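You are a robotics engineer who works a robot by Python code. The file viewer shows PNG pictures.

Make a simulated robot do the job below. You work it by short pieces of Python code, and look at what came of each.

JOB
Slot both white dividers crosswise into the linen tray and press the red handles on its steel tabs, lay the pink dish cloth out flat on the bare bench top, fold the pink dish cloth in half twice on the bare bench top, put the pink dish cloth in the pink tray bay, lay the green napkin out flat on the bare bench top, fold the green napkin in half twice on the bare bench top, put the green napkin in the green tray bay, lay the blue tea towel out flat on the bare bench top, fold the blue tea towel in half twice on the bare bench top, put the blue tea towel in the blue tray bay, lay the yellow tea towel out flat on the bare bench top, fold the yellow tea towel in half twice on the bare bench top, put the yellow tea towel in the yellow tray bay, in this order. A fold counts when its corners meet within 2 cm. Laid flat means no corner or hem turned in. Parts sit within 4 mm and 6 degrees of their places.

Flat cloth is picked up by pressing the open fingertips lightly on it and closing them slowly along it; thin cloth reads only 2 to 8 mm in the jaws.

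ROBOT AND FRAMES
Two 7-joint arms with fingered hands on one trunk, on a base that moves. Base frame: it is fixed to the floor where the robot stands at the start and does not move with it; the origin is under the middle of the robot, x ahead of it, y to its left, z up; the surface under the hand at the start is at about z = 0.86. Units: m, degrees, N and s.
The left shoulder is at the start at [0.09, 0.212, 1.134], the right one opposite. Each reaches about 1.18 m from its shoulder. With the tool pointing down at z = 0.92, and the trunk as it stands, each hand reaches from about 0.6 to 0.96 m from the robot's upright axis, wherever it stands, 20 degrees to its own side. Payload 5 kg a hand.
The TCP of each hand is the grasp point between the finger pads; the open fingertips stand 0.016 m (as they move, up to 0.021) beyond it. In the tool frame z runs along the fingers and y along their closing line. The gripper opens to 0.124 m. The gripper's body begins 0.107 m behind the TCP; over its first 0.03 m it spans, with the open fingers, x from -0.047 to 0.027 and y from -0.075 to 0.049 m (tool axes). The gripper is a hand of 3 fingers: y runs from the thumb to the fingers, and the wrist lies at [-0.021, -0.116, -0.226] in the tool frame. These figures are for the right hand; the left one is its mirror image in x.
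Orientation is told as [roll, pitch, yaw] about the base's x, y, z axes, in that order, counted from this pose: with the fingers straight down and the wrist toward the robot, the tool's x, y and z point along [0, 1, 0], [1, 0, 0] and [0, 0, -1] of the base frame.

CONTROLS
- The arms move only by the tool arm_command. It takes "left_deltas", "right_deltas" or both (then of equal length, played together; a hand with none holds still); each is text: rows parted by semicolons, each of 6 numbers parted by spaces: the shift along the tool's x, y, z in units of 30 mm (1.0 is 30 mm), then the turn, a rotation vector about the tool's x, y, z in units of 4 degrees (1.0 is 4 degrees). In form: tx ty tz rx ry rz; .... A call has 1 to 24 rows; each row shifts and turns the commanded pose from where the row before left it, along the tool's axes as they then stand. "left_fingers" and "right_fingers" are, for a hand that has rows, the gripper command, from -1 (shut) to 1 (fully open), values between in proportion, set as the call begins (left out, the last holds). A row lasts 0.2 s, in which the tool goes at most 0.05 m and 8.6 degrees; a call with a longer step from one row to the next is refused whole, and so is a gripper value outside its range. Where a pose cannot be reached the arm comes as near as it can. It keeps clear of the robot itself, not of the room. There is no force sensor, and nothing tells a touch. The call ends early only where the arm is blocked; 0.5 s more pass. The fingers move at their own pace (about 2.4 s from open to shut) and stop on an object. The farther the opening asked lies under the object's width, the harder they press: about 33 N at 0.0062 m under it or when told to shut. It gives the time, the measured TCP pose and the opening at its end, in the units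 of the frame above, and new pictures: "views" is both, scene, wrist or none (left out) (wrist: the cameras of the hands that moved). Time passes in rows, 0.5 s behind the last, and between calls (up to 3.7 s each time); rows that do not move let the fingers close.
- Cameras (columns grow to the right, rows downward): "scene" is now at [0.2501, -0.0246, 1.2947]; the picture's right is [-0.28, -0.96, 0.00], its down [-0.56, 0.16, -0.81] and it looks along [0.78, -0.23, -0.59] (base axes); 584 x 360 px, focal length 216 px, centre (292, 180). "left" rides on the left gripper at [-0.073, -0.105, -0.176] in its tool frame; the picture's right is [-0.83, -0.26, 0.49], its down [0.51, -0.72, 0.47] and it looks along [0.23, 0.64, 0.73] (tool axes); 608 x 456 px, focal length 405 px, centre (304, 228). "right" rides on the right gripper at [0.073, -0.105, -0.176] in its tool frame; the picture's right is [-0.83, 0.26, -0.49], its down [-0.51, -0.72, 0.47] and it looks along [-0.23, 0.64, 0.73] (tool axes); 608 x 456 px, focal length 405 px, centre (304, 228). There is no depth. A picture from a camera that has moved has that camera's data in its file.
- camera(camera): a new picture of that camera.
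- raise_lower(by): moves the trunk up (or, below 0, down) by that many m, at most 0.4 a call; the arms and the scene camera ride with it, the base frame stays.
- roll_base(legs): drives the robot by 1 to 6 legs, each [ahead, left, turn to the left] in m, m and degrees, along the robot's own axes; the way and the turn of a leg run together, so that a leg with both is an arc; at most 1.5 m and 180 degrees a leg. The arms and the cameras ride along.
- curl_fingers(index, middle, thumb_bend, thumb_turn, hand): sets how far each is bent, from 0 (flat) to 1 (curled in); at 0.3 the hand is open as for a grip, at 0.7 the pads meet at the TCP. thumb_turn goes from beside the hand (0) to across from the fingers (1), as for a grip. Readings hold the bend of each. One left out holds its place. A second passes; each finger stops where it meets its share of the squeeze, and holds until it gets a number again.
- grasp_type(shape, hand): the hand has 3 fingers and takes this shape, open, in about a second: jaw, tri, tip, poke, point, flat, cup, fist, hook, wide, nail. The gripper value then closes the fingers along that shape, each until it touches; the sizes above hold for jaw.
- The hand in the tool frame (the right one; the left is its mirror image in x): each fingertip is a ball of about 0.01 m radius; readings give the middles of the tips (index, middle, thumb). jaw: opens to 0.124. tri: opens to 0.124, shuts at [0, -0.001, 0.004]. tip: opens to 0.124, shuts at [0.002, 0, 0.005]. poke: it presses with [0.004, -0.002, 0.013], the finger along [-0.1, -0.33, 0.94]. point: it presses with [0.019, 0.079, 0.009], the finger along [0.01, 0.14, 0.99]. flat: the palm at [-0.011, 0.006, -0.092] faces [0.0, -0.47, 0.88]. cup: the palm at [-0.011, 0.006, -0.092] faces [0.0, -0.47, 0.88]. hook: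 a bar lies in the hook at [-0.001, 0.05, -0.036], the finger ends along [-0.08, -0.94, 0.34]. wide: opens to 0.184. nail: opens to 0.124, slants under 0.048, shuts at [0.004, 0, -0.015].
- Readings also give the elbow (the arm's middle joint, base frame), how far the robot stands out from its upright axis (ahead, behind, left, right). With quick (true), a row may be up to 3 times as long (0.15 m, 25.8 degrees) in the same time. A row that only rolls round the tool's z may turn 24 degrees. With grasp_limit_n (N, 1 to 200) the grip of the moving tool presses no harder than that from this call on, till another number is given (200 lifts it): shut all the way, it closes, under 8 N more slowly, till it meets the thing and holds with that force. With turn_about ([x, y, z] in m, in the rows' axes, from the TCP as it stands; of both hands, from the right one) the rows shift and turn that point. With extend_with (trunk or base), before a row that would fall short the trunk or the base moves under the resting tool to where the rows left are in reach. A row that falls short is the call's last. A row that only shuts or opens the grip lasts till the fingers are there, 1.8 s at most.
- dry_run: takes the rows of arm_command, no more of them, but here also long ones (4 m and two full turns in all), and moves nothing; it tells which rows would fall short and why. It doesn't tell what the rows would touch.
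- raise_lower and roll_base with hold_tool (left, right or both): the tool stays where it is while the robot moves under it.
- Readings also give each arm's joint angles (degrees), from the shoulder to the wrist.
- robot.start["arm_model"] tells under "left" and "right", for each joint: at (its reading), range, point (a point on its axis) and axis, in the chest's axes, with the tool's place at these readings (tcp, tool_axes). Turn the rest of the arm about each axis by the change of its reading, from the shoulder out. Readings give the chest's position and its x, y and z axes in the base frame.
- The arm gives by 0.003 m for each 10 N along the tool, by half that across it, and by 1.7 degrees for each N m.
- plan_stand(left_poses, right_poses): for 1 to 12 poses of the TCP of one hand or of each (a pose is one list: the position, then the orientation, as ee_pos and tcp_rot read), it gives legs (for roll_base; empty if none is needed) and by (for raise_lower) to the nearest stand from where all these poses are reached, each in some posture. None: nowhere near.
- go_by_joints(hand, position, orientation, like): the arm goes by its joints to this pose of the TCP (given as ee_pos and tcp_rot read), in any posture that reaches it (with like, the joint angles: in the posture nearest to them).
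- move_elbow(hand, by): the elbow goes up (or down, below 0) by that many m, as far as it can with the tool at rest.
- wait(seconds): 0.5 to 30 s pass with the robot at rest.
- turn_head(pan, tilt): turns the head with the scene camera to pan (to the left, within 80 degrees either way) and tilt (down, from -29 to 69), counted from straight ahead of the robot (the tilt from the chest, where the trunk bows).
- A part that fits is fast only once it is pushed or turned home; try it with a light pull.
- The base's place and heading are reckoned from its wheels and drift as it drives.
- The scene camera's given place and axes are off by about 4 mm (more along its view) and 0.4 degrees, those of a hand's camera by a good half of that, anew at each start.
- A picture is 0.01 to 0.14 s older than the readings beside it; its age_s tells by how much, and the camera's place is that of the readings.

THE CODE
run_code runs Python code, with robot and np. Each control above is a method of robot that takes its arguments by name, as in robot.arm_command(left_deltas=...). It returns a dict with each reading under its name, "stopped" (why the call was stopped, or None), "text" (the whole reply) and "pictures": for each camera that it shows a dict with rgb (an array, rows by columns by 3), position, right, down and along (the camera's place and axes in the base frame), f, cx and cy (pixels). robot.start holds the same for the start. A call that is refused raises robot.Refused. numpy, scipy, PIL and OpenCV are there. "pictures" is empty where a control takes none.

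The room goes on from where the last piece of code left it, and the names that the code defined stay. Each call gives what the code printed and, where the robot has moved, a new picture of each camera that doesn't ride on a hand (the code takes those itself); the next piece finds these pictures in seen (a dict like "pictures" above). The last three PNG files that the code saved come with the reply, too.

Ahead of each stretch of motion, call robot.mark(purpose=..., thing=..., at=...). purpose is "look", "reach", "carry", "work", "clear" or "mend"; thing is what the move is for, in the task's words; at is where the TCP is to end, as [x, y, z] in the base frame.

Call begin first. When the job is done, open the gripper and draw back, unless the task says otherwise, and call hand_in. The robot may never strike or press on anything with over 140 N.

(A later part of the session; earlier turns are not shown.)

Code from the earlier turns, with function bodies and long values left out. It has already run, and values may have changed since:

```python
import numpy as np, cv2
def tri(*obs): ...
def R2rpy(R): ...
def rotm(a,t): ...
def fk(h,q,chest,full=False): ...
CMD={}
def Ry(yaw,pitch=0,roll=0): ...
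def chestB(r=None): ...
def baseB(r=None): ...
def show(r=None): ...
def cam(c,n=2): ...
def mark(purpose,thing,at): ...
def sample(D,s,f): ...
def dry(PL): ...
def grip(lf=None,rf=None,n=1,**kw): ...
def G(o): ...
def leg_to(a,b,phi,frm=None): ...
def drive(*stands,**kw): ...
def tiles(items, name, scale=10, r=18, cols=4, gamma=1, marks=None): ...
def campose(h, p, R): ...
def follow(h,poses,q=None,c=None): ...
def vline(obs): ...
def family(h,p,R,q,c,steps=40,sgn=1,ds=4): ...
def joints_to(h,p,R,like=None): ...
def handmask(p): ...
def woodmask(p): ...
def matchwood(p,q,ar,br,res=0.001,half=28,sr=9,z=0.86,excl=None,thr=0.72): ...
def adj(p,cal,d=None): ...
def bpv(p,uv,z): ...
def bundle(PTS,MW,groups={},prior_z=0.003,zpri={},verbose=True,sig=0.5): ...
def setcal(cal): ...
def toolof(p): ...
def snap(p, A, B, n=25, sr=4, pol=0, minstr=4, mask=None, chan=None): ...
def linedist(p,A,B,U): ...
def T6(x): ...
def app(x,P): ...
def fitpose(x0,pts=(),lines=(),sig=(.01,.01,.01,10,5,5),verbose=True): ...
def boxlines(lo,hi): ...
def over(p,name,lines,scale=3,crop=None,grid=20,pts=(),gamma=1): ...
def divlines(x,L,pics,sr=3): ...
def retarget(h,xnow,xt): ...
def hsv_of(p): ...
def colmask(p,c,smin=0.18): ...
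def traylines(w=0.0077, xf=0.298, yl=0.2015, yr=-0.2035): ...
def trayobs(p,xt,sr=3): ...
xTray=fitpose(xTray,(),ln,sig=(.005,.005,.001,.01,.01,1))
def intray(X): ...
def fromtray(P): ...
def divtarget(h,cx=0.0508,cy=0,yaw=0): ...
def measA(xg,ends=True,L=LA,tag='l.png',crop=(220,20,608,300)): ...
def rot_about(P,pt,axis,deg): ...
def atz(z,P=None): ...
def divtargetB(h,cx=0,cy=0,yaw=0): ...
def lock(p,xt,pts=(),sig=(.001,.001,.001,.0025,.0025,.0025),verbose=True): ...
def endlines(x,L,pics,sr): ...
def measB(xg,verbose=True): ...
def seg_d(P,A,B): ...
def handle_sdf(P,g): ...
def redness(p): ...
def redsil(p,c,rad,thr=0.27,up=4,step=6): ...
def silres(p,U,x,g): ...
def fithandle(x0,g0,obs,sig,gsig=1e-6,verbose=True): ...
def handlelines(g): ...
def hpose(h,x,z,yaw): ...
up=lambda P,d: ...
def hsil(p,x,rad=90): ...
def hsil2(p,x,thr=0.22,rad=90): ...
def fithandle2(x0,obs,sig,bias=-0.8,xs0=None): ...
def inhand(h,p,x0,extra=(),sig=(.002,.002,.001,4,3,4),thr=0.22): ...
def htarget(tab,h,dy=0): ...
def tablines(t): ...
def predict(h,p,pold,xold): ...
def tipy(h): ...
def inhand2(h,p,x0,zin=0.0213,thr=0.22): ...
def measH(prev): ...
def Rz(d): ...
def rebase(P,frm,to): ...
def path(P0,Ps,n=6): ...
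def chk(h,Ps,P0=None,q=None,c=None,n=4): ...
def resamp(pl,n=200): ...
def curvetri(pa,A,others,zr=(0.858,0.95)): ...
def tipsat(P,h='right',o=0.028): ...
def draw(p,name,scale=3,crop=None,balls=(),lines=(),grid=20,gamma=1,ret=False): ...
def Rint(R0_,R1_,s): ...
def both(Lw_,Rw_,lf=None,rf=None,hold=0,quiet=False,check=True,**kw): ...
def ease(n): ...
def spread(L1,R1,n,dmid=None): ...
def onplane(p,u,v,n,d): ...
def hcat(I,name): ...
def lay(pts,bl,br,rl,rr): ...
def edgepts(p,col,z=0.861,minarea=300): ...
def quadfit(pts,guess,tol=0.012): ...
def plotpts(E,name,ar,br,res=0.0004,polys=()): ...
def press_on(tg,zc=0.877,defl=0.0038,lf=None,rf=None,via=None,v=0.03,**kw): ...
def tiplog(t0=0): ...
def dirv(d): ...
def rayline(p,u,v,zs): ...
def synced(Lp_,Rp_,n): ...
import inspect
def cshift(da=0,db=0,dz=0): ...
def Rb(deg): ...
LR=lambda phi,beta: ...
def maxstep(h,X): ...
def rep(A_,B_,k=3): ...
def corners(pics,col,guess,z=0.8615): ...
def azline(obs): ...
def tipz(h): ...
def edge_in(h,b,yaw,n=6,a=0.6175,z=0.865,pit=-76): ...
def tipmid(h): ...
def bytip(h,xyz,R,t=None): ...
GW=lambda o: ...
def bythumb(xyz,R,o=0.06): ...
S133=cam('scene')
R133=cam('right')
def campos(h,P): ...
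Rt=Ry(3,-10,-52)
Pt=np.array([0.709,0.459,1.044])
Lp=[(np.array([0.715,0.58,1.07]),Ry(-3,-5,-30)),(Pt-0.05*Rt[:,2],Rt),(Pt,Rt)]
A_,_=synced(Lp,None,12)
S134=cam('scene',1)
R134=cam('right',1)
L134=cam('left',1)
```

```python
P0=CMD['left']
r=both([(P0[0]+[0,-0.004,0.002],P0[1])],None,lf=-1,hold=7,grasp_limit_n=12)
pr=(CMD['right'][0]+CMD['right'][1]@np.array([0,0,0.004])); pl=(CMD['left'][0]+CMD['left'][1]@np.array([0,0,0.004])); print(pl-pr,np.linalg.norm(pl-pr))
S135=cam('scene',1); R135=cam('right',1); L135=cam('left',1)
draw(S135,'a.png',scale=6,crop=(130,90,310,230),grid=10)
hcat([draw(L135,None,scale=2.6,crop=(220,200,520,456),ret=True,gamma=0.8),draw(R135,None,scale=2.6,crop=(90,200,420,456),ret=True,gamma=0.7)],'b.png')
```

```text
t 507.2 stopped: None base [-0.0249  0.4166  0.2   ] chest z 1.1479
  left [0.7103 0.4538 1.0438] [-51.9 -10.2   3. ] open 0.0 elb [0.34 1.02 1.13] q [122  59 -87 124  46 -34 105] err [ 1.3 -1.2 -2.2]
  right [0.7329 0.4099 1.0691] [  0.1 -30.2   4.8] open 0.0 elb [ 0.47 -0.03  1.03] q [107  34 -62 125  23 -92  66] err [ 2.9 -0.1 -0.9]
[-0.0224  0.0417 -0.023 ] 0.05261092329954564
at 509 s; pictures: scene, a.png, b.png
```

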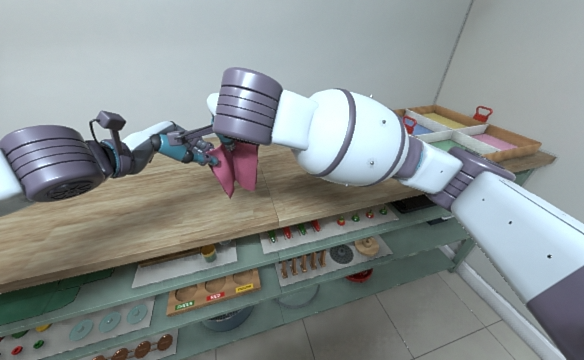

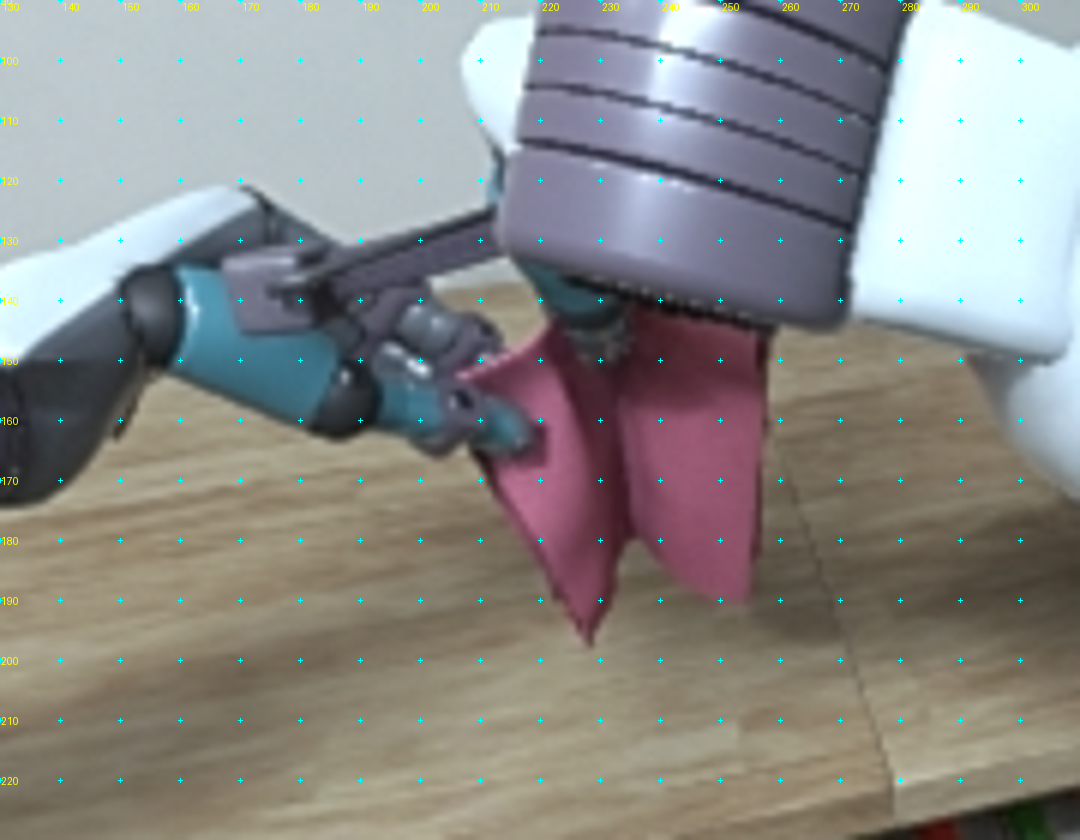

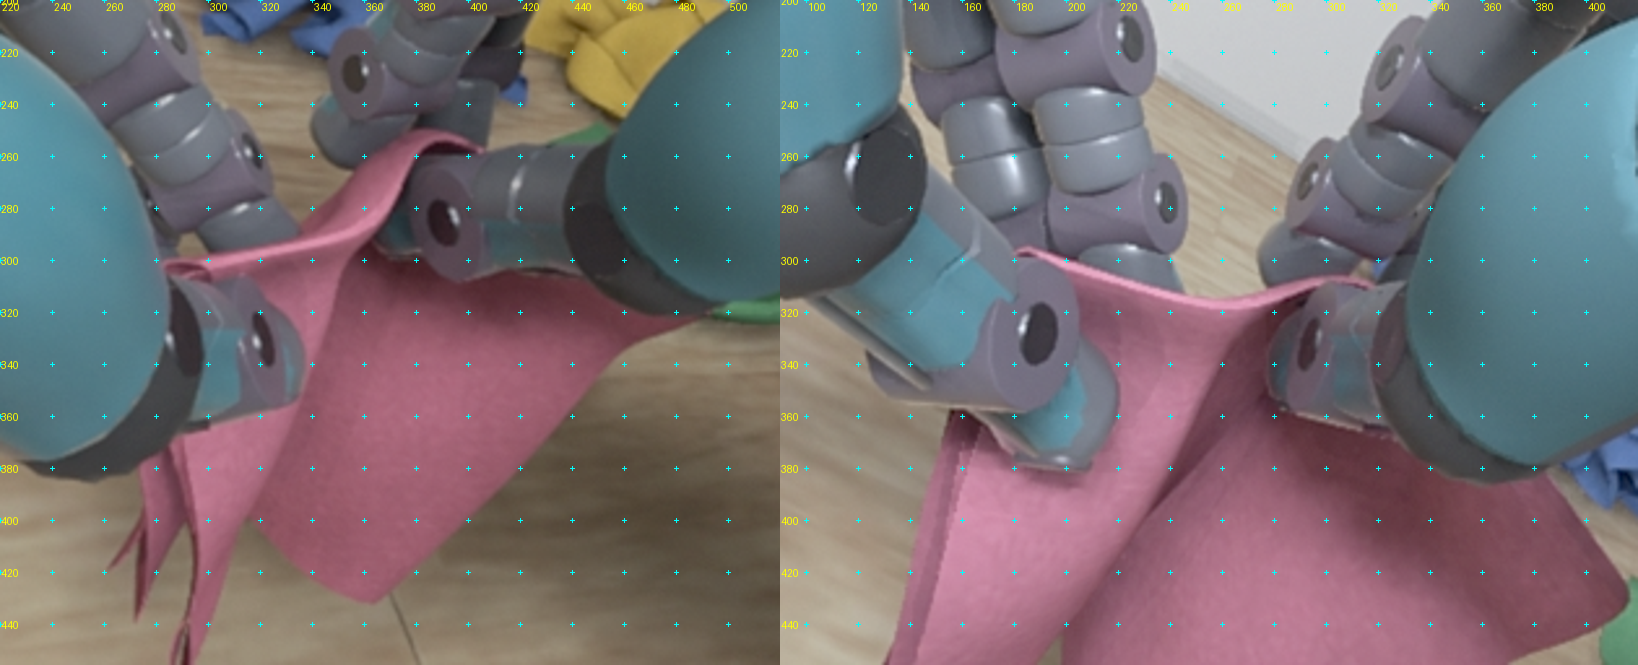

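```python
Lp=[(np.array([0.731,0.4625,1.064]),Ry(-4,-12,-50))]; Rp=[(np.array([0.730,0.410,1.070]),Ry(9,-27,4))]
A_,B_=synced(Lp,Rp,4); print([round(float(np.linalg.norm(campos('left',P)-campos('right',Q_))),3) for P,Q_ in zip(A_,B_)])
r=both(A_,B_)
S136=cam('scene',1); R136=cam('right',1); L136=cam('left',1)
draw(S136,'a.png',scale=6,crop=(130,90,310,230),grid=10)
hcat([draw(L136,None,scale=2.6,crop=(220,200,560,456),ret=True,gamma=0.8),draw(R136,None,scale=2.6,crop=(90,200,440,456),ret=True,gamma=0.7)],'b.png')
```

```text
[0.092, 0.106, 0.121, 0.131]
t 514.5 stopped: None base [-0.0248  0.4166  0.2   ] chest z 1.1472
  left [0.7306 0.4604 1.0628] [-50.  -12.   -4.3] open 0.0 elb [0.35 1.02 1.16] q [129  58 -93 117  63 -26  87] err [-0.4 -2.1 -1.2]
  right [0.7318 0.4102 1.0706] [  3.9 -27.1   8.8] open 0.0 elb [ 0.46 -0.05  1.03] q [106  36 -59 124  30 -86  64] err [1.8 0.2 0.6]
at 516 s; pictures: scene, a.png, b.png
```

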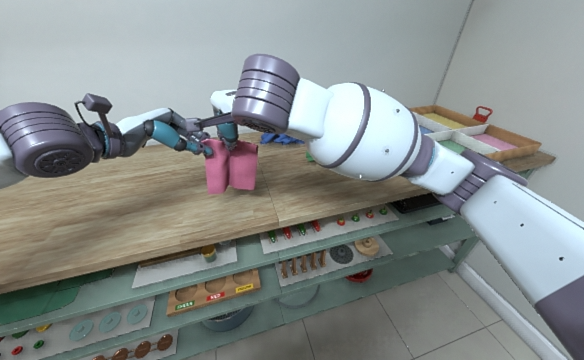

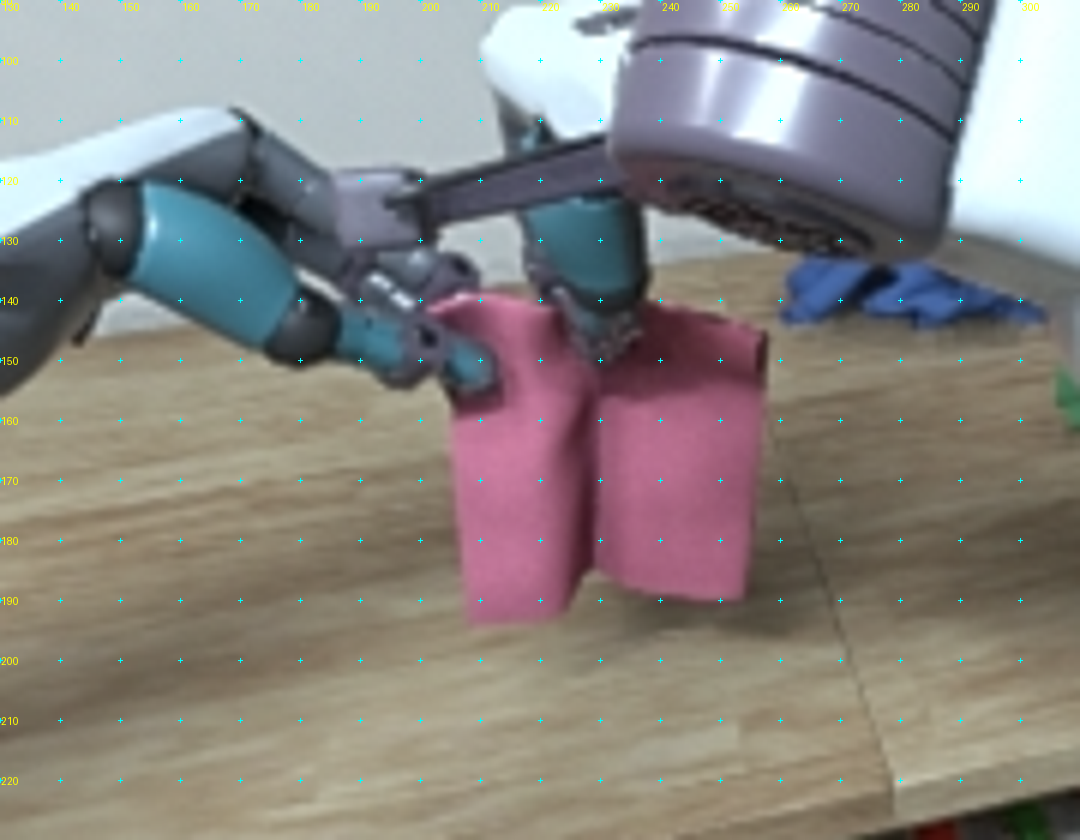

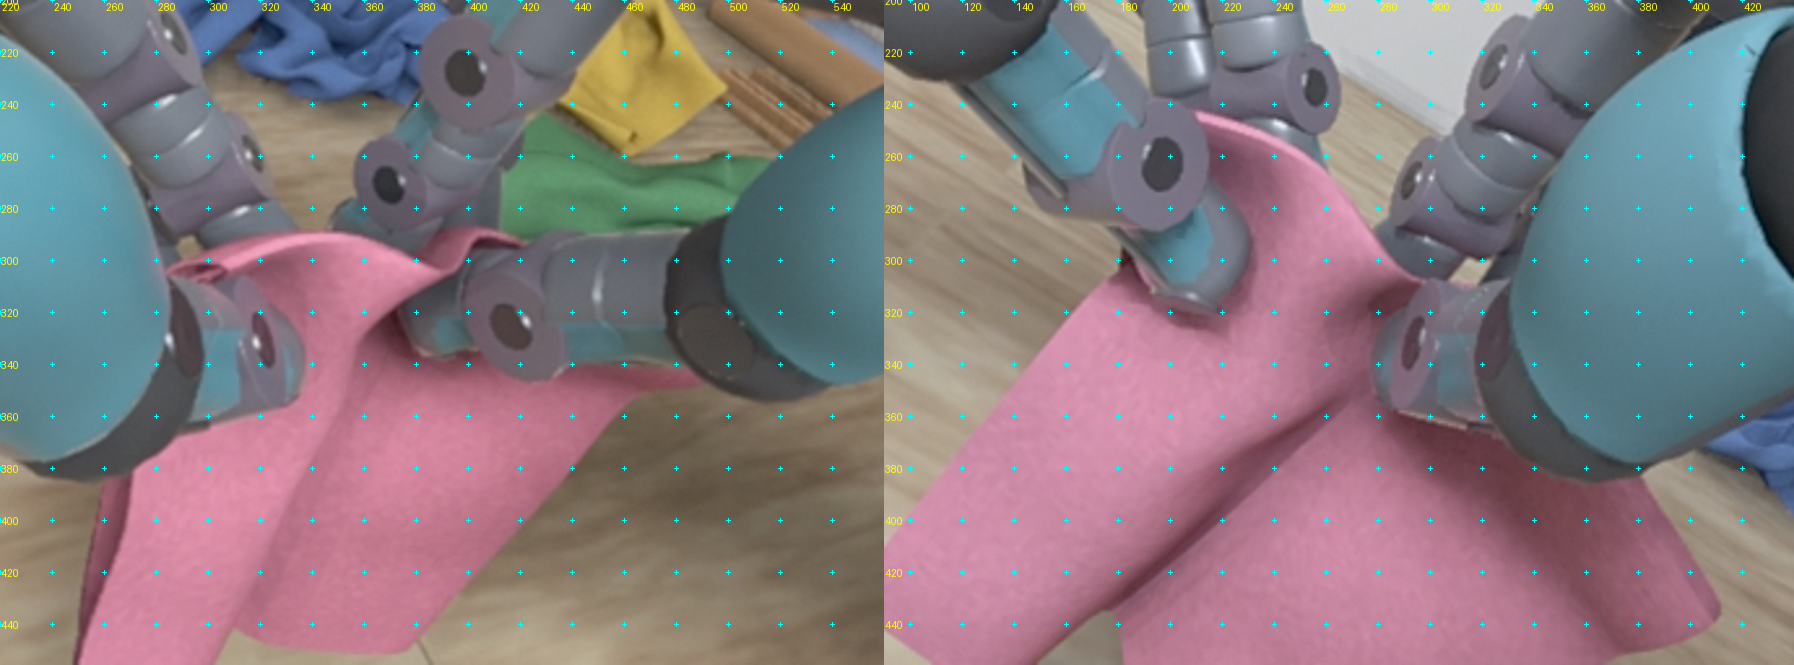

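```python
b0=np.array(baseB()); print(b0)
def chest_for(st):
    c=chestB(); b=baseB(); Rr=Rz(st[2]-b[2]) if False else rotm(np.array([0,0,1.]),np.radians(st[2]-b[2]))
    return (Rr@(c[0]-np.array([b[0],b[1],0]))+np.array([st[0],st[1],0]),Rr@c[1])
def ride(P,st):
    b=baseB(); Rr=rotm(np.array([0,0,1.]),np.radians(st[2]-b[2])); return (Rr@(P[0]-np.array([b[0],b[1],0]))+np.array([st[0],st[1],0]),Rr@P[1])
def segd(p0,p1,q0,q1):
    s=np.linspace(0,1,12); A=p0+s[:,None]*(p1-p0); B=q0+s[:,None]*(q1-q0); return np.min(np.linalg.norm(A[:,None]-B[None],axis=2))
def armpts(h,q,c):
    o=fk(h,q,c,True); return o[2][1],o[2][3],o[2][5],o[0]
def evalstand(st,Lps,Rps,n=3):
    c=chest_for(st); res={}
    for h,Ps in (('left',Lps),('right',Rps)):
        ps=path(ride(CMD[h],st),Ps,n); res[h]=follow(h,ps,None,c)
    e=max(x[1] for h in res for x in res[h]); eb=min(x[2][1] for x in res['right']); dm=9
    for xl,xr in zip(res['left'],res['right']):
        L=armpts('left',xl[0],c); R_=armpts('right',xr[0],c)
        dm=min(dm,min(segd(L[i],L[i+1],R_[j],R_[j+1]) for i in (0,1) for j in (0,1)))
    return round(e,3),round(eb,3),round(dm,3),np.round(res['left'][-1][0]).astype(int).tolist(),np.round(res['right'][-1][0]).astype(int).tolist()
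def pair(a,b,z,pr,pl,yaw=0):
    Rm=rotm(np.array([0,0,1.]),np.radians(yaw)); c=np.array([a,b,z])
    return (c+Rm@np.array([0.0,0.053,-0.004]),Rm@Ry(-4,pl,-50)),(c,Rm@Ry(5,pr,6))
W_=[pair(0.645,-0.64,1.02,-27,-12),pair(0.74,-0.64,0.96,-12,0),pair(0.83,-0.64,0.912,0,10)]
for st in [(0.15,0,-15),(0.10,-0.05,-20),(0.15,-0.05,-25),(0.1,-0.1,-25),(0.05,-0.1,-15),(0.15,0,-30),(0.15,0.05,-35),(0.05,-0.15,-10),(0.0,-0.2,0),(0.1,0,-25)]:
    print(st,evalstand(st,[w[0] for w in W_],[w[1] for w in W_]))
print([round(float(np.linalg.norm(campos('left',w[0])-campos('right',w[1]))),3) for w in W_])
```

```text
[-0.0248  0.4166  0.2   ]
(0.15, 0, -15) (np.float64(0.0), np.float64(-0.7), np.float64(0.312), [111, 3, -84, 82, 39, -55, 122], [93, 63, -47, 88, 82, -67, -1])
(0.1, -0.05, -20) (np.float64(0.0), np.float64(-0.751), np.float64(0.312), [112, 15, -84, 87, 42, -52, 121], [103, 50, -58, 83, 79, -67, 4])
(0.15, -0.05, -25) (np.float64(0.0), np.float64(-0.749), np.float64(0.312), [110, 22, -83, 97, 37, -58, 128], [103, 49, -59, 88, 79, -67, 5])
(0.1, -0.1, -25) (np.float64(0.0), np.float64(-0.799), np.float64(0.312), [112, 28, -84, 97, 41, -53, 124], [105, 43, -62, 85, 76, -67, 9])
(0.05, -0.1, -15) (np.float64(0.0), np.float64(-0.801), np.float64(0.312), [114, 14, -86, 82, 48, -47, 114], [102, 51, -56, 83, 75, -67, 8])
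(0.15, 0, -30) (np.float64(0.0), np.float64(-0.697), np.float64(0.312), [110, 22, -82, 94, 36, -59, 129], [107, 43, -63, 79, 83, -66, -3])
(0.15, 0.05, -35) (np.float64(0.0), np.float64(-0.643), np.float64(0.31), [110, 23, -81, 90, 36, -59, 129], [111, 35, -66, 67, 87, -66, -12])
(0.05, -0.15, -10) (np.float64(0.0), np.float64(-0.849), np.float64(0.312), [114, 13, -87, 85, 50, -45, 112], [97, 56, -51, 91, 72, -68, 15])
(0.0, -0.2, 0) (np.float64(0.0), np.float64(-0.886), np.float64(0.312), [117, 4, -90, 73, 64, -38, 98], [89, 61, -42, 92, 69, -70, 18])
(0.1, 0, -25) (np.float64(0.0), np.float64(-0.7), np.float64(0.312), [112, 16, -83, 84, 41, -53, 122], [107, 44, -62, 73, 83, -66, -4])
[0.124, 0.116, 0.109]
at 516 s; pictures: none, as the robot has not moved
```

```python
mark('carry','pink dish cloth',[0.83,-0.64,0.912])
r=drive((0.13,0.03,-28))
print({h:(np.round(CMD[h][0],3),np.round(R2rpy(CMD[h][1]),1)) for h in CMD})
S137=cam('scene'); R137=cam('right',1); L137=cam('left',1)
draw(S137,'a.png',scale=2.5)
hcat([draw(L137,None,scale=1.4,ret=True,gamma=0.8),draw(R137,None,scale=1.4,ret=True,gamma=0.8)],'b.png')
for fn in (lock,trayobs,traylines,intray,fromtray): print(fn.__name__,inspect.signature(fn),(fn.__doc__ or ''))
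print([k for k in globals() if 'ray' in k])
```

```text
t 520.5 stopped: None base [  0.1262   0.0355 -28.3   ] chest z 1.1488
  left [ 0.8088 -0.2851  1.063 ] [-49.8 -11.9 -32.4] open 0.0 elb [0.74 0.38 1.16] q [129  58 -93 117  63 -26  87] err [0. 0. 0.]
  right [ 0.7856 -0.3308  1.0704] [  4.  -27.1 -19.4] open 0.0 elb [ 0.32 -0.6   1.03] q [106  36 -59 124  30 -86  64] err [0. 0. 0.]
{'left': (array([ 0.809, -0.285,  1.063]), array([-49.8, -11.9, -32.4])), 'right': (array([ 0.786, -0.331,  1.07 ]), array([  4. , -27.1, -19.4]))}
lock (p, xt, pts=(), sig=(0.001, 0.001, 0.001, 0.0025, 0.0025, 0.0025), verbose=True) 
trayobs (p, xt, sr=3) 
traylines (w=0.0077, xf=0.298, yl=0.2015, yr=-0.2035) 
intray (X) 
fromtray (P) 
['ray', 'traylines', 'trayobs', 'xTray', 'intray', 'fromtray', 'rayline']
at 523 s; pictures: scene, a.png, b.png
```

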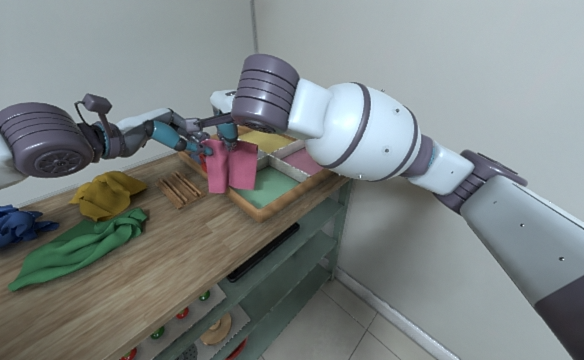

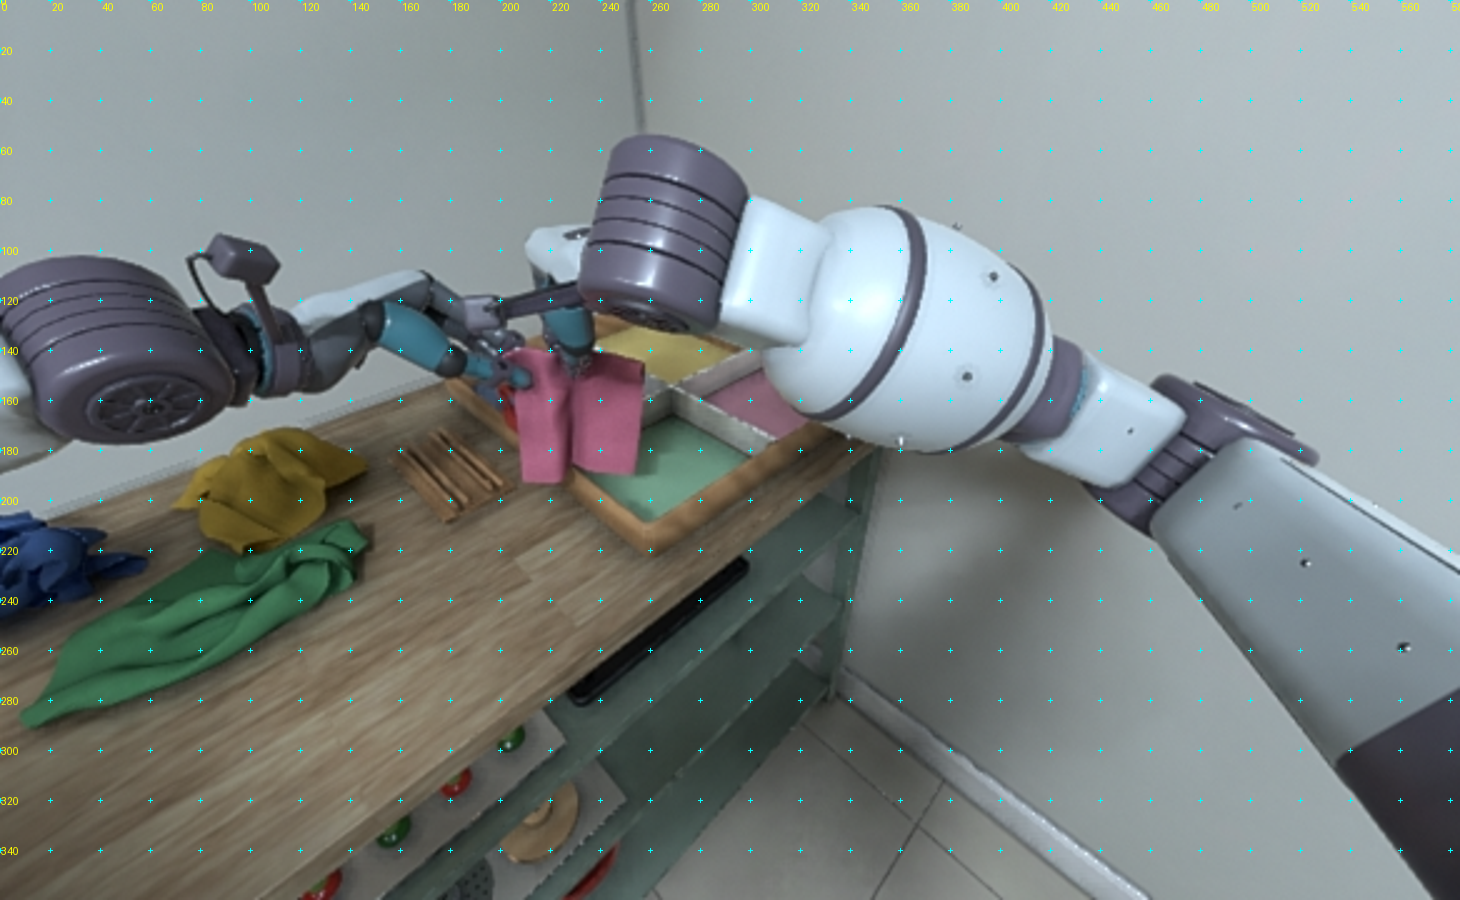

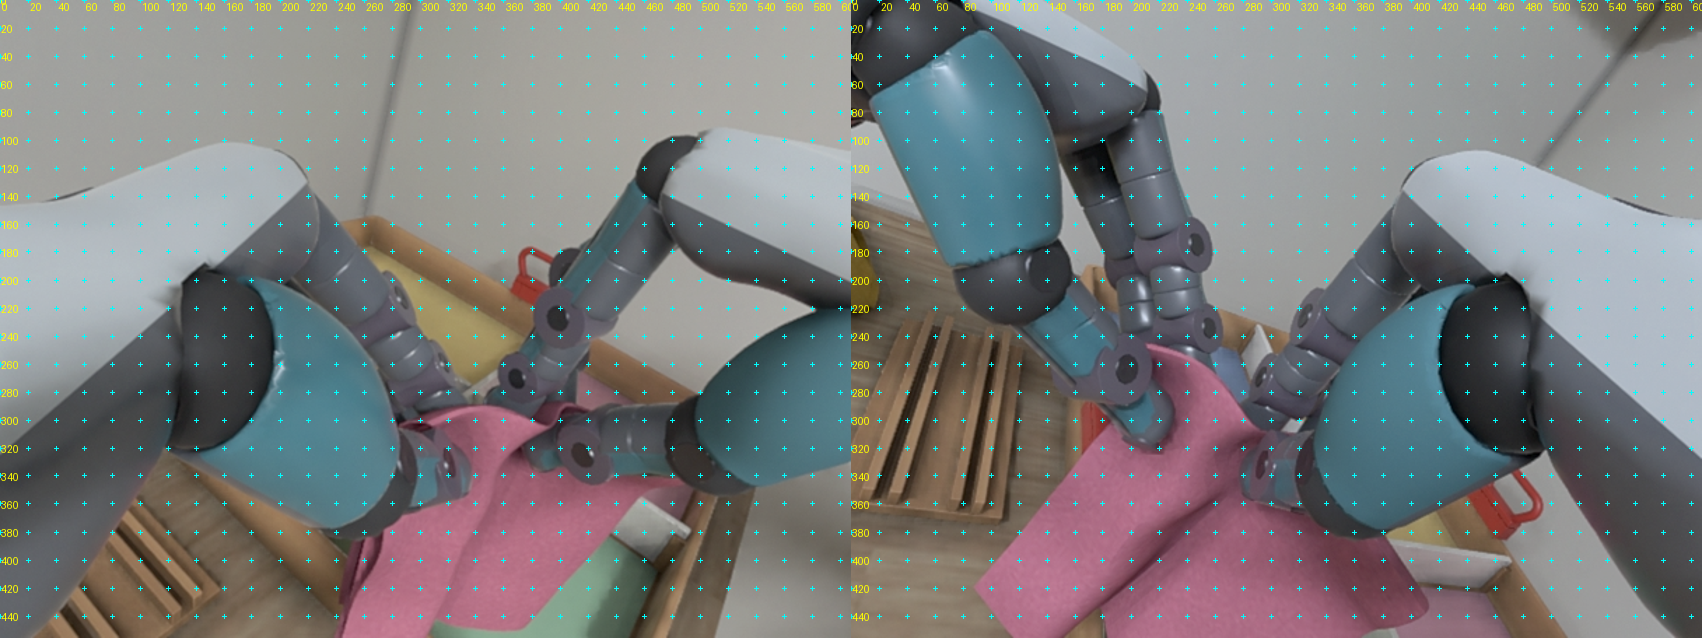

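```python
show()
S138=cam('scene'); L138=cam('left'); R138=cam('right')
print(xTray)
TL=[[(0.685,-0.333,0.912),(1.187,-0.333,0.912),(1.187,-0.744,0.912),(0.685,-0.744,0.912),(0.685,-0.333,0.912)],[(0.685,-0.538,0.912),(1.187,-0.538,0.912)],[(0.886,-0.333,0.912),(0.886,-0.744,0.912)],[(0.633,0.3,0.86),(0.633,-0.8,0.86)]]
draw(S138,'a.png',scale=7,crop=(160,110,360,250),lines=TL,grid=10,gamma=0.8)
hcat([draw(L138,None,scale=3,crop=(330,160,600,456),lines=TL,ret=True,gamma=0.8),draw(R138,None,scale=3,crop=(330,160,600,456),lines=TL,ret=True,gamma=0.8)],'b.png')
```

```text
t 520.5 stopped: None base [  0.1262   0.0355 -28.3   ] chest z 1.1488
  left [ 0.8088 -0.2851  1.063 ] [-49.8 -11.9 -32.4] open 0.0 elb [0.74 0.38 1.16] q [129  58 -93 117  63 -26  87] err [0. 0. 0.]
  right [ 0.7856 -0.3308  1.0704] [  4.  -27.1 -19.4] open 0.0 elb [ 0.32 -0.6   1.03] q [106  36 -59 124  30 -86  64] err [0. 0. 0.]
[ 0.886  -0.5382  0.8663  0.0027  0.013   0.2125]
at 529 s; pictures: a.png, b.png
```

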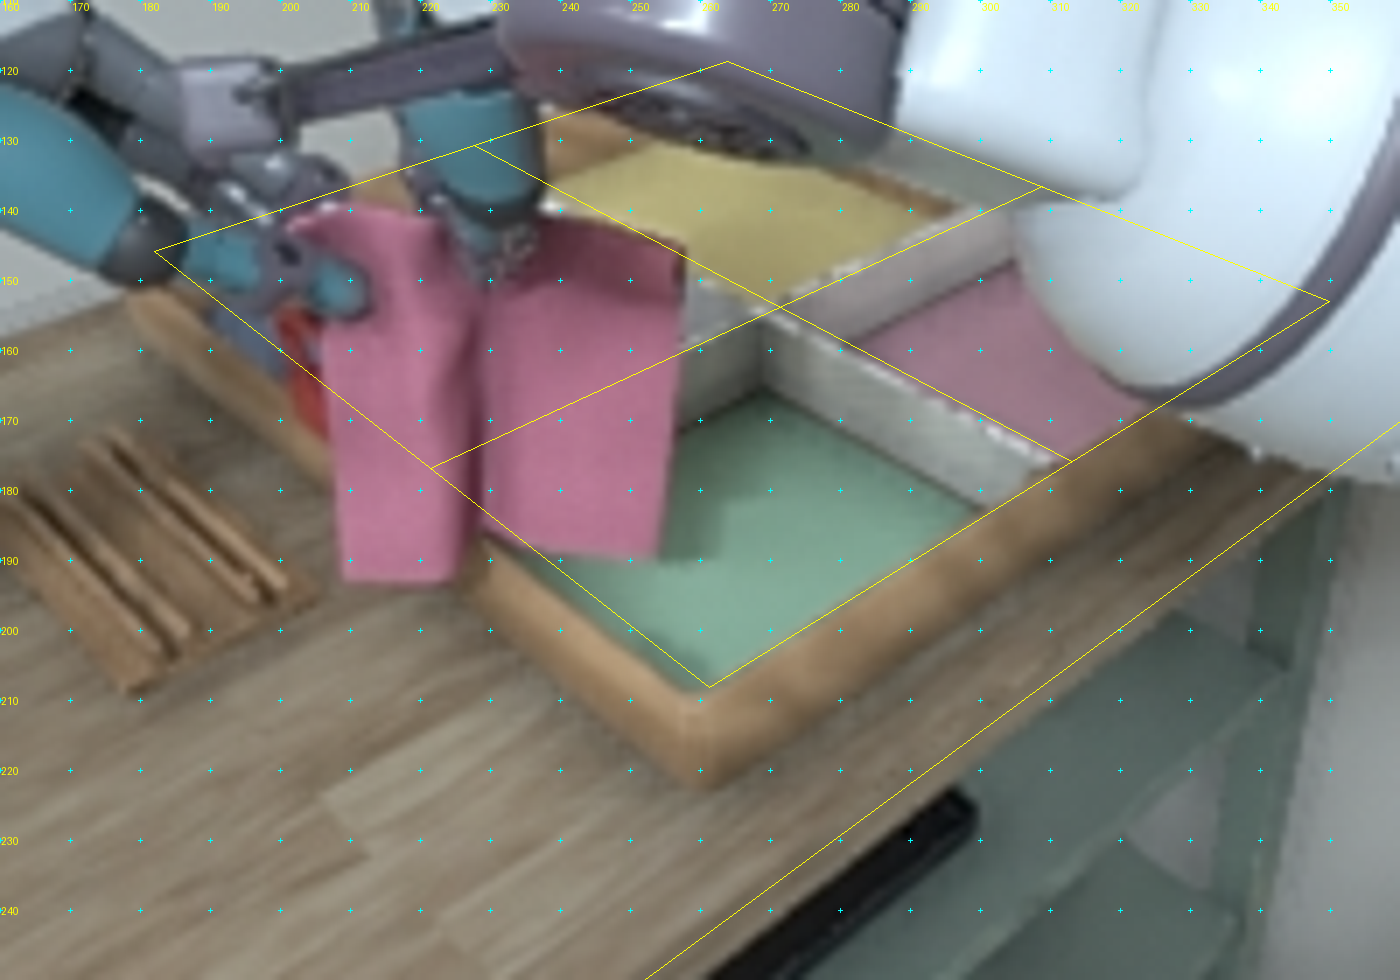

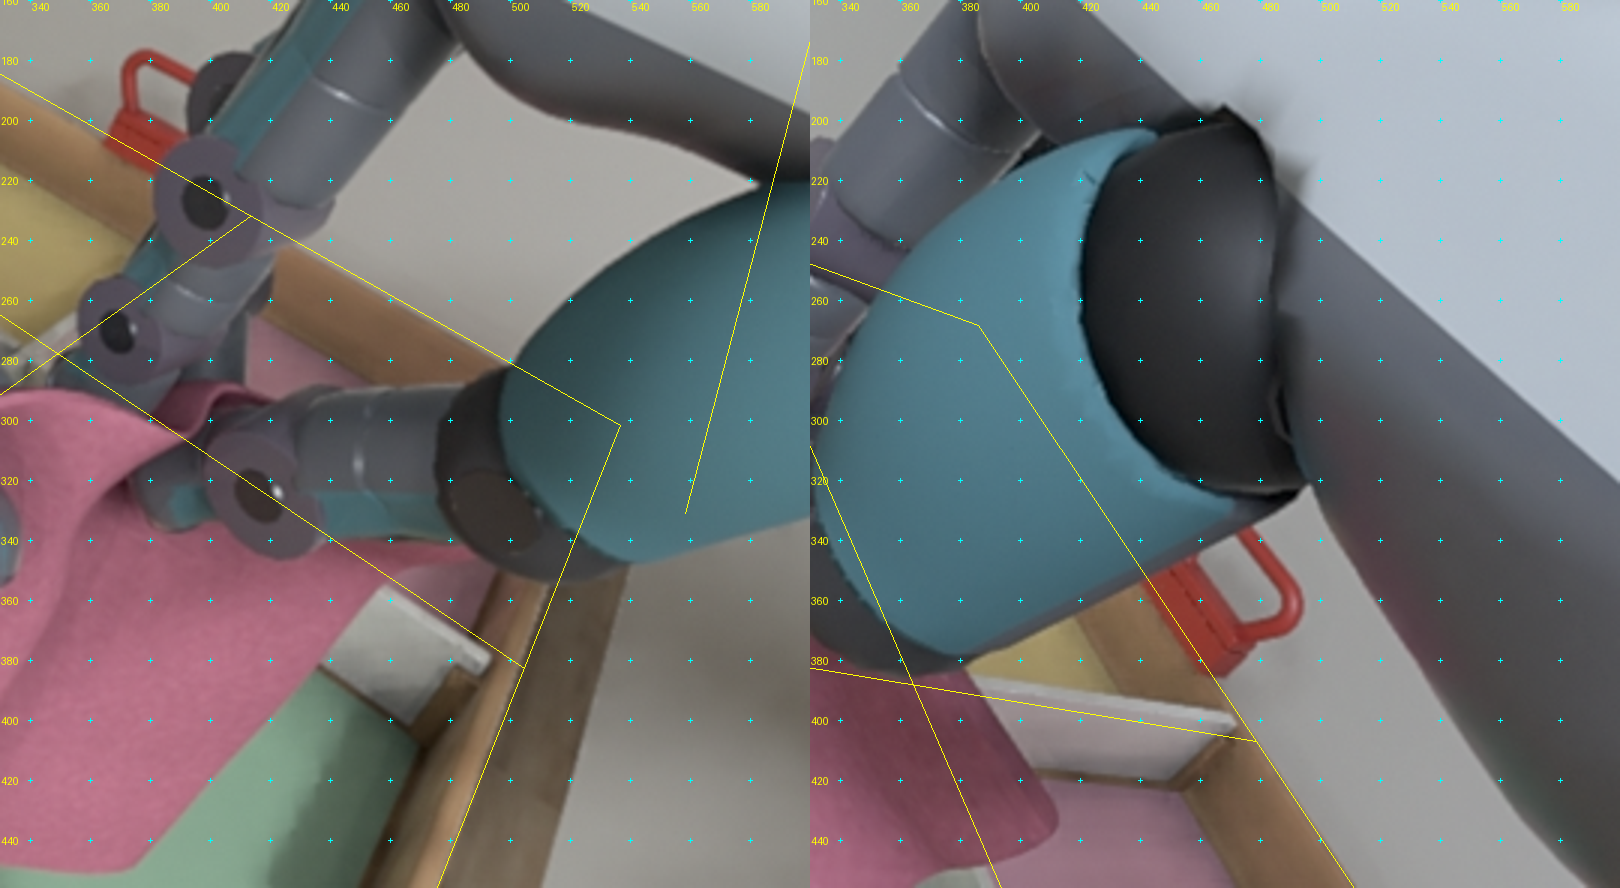

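```python
import inspect
S=cam('scene'); L=cam('left'); Rr=cam('right')
show()
draw(S,'s.png',scale=2.5,lines=TL,grid=0)
I=hcat([draw(L,'',scale=1.3,lines=TL,grid=0,ret=True),draw(Rr,'',scale=1.3,lines=TL,grid=0,ret=True)],'w.png') if False else None
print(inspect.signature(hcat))
draw(L,'l.png',scale=1.6,lines=TL,grid=0); draw(Rr,'r.png',scale=1.6,lines=TL,grid=0)
```

```text
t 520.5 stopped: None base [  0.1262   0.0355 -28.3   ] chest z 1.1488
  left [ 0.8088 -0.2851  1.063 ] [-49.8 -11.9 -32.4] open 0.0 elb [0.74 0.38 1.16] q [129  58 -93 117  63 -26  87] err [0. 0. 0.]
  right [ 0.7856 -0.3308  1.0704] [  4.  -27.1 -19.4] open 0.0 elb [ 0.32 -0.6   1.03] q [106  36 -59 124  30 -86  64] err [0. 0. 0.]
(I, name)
at 535 s; pictures: s.png, l.png, r.png
```

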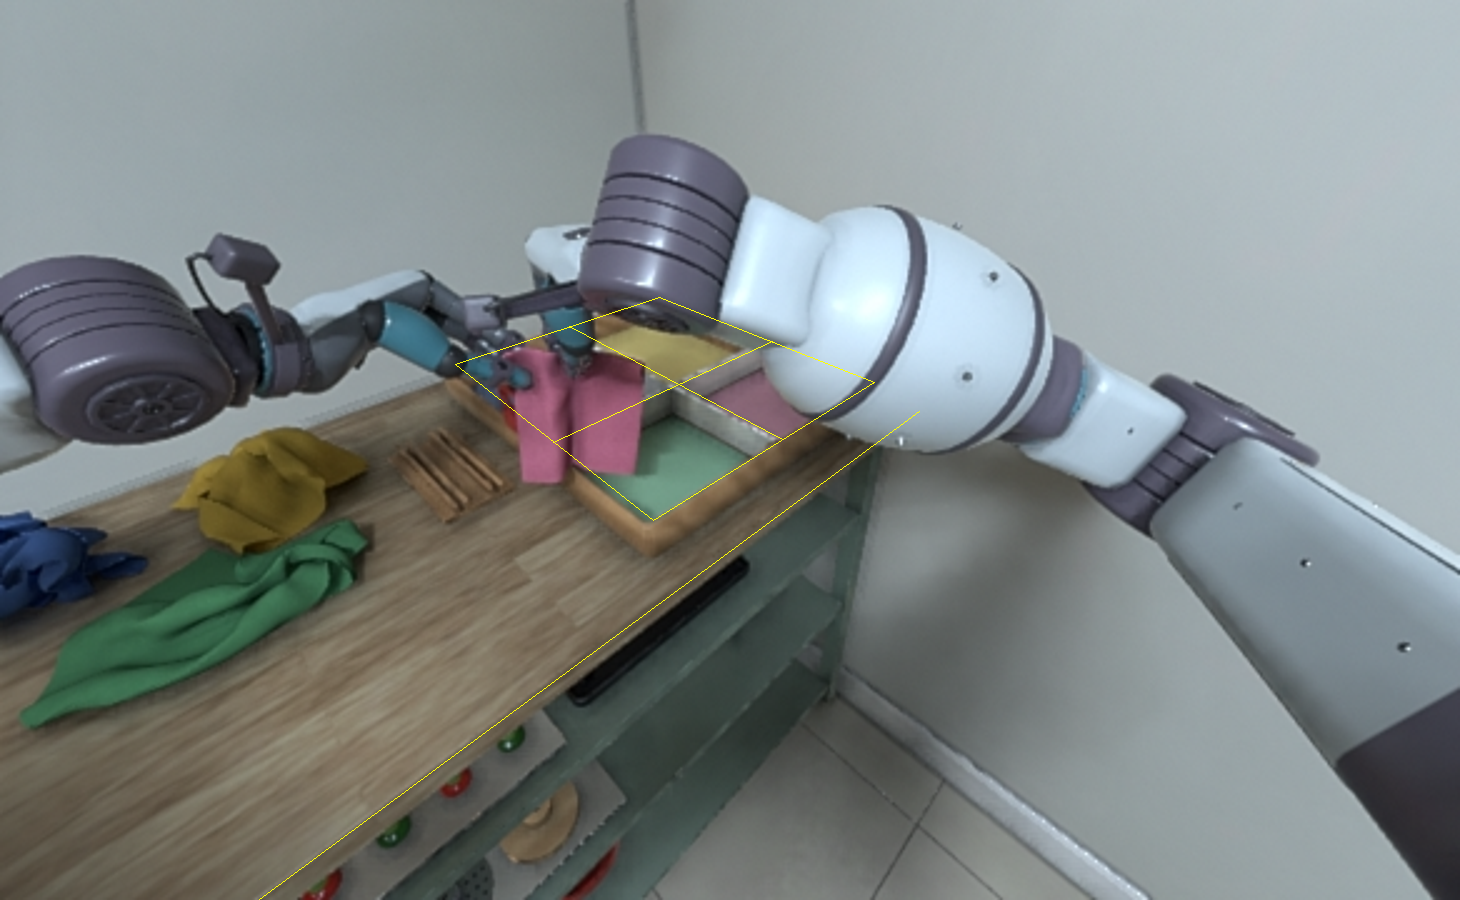

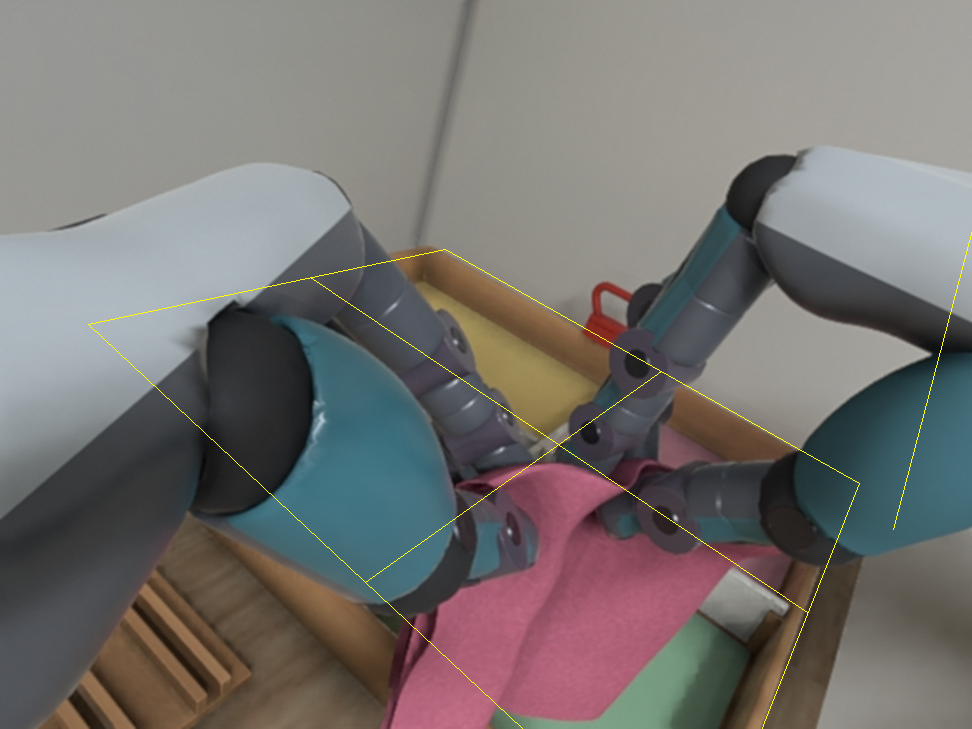

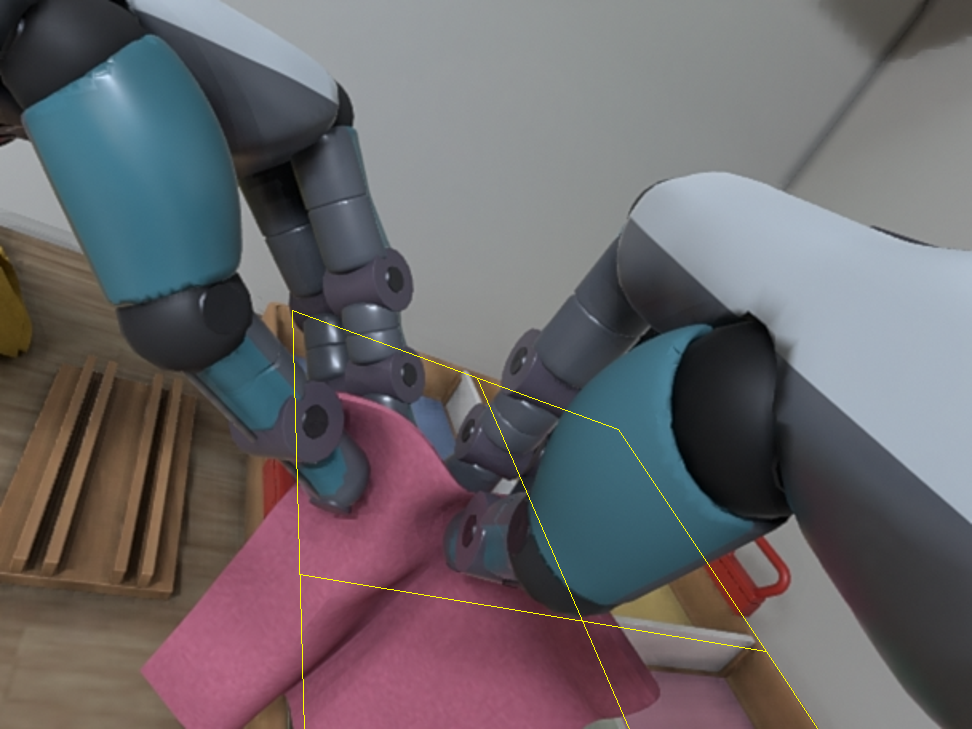

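```python
def pair2(a,b,z,pr,pl,yaw=0,tilt=0):
    Rm=rotm(np.array([0,0,1.]),np.radians(yaw))@rotm(np.array([1.,0,0]),np.radians(tilt)); c=np.array([a,b,z])
    return (c+Rm@np.array([0.0,0.053,-0.004]),Rm@Ry(-4,pl,-50)),(c,Rm@Ry(5,pr,6))
W1=[pair2(0.705,-0.50,1.075,-27,-12,-12),pair2(0.645,-0.61,1.06,-27,-12,-3),pair2(0.64,-0.636,1.025,-27,-12,0)]
A1,B1=synced([w[0] for w in W1],[w[1] for w in W1],14)
rep(A1,B1)
for x,y in zip(A1,B1): print(np.round(y[0],3),np.round(np.linalg.norm(x[0]-y[0]),4), np.round(np.linalg.norm(campos('left',x)-campos('right',y)),3))
print(np.linalg.norm(CMD['left'][0]-CMD['right'][0]))
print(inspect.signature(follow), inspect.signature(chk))
```

```text
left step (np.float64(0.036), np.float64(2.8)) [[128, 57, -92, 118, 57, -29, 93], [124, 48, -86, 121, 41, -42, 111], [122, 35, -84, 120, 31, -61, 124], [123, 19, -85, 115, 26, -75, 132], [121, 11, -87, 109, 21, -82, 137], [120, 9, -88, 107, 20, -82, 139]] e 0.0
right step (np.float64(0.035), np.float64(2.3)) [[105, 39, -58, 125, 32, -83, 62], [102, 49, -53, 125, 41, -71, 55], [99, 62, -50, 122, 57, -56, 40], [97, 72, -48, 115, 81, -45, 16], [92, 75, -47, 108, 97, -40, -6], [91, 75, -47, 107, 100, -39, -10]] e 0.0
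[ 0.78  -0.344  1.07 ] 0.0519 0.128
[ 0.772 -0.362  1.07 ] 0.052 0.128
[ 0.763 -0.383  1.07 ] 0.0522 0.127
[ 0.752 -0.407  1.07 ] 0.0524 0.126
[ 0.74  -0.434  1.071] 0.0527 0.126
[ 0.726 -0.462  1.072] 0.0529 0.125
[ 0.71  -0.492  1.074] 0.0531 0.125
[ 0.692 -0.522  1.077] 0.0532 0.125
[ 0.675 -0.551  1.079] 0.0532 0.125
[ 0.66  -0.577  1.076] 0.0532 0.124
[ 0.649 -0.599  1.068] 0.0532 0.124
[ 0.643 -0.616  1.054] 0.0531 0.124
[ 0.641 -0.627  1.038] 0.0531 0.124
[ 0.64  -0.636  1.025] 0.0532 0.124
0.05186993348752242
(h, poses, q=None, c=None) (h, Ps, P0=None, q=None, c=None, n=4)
at 535 s; pictures: none, as the robot has not moved
```

```python
mark('carry','pink dish cloth',[0.835,-0.636,0.912])
both(A1,B1)
S=cam('scene'); L=cam('left'); Rr=cam('right')
draw(S,'s.png',scale=2.5,lines=TL,grid=0)
draw(L,'l.png',scale=1.6,lines=TL,grid=0); draw(Rr,'r.png',scale=1.6,lines=TL,grid=0)
```

```text
t 538.9 stopped: None base [  0.1262   0.0355 -28.3   ] chest z 1.1485
  left [ 0.6425 -0.5843  1.021 ] [-49.9 -12.3  -3.9] open 0.0 elb [ 0.74 -0.01  1.11] q [120   9 -88 107  20 -82 138] err [ 2.5 -1.3  0. ]
  right [ 0.6392 -0.6349  1.0269] [  5.9 -26.9   4.7] open 0.0 elb [ 0.01 -0.66  1.07] q [ 90  75 -46 107  99 -40 -10] err [-0.8  1.1  1.9]
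at 542 s; pictures: scene, s.png, l.png, r.png
```

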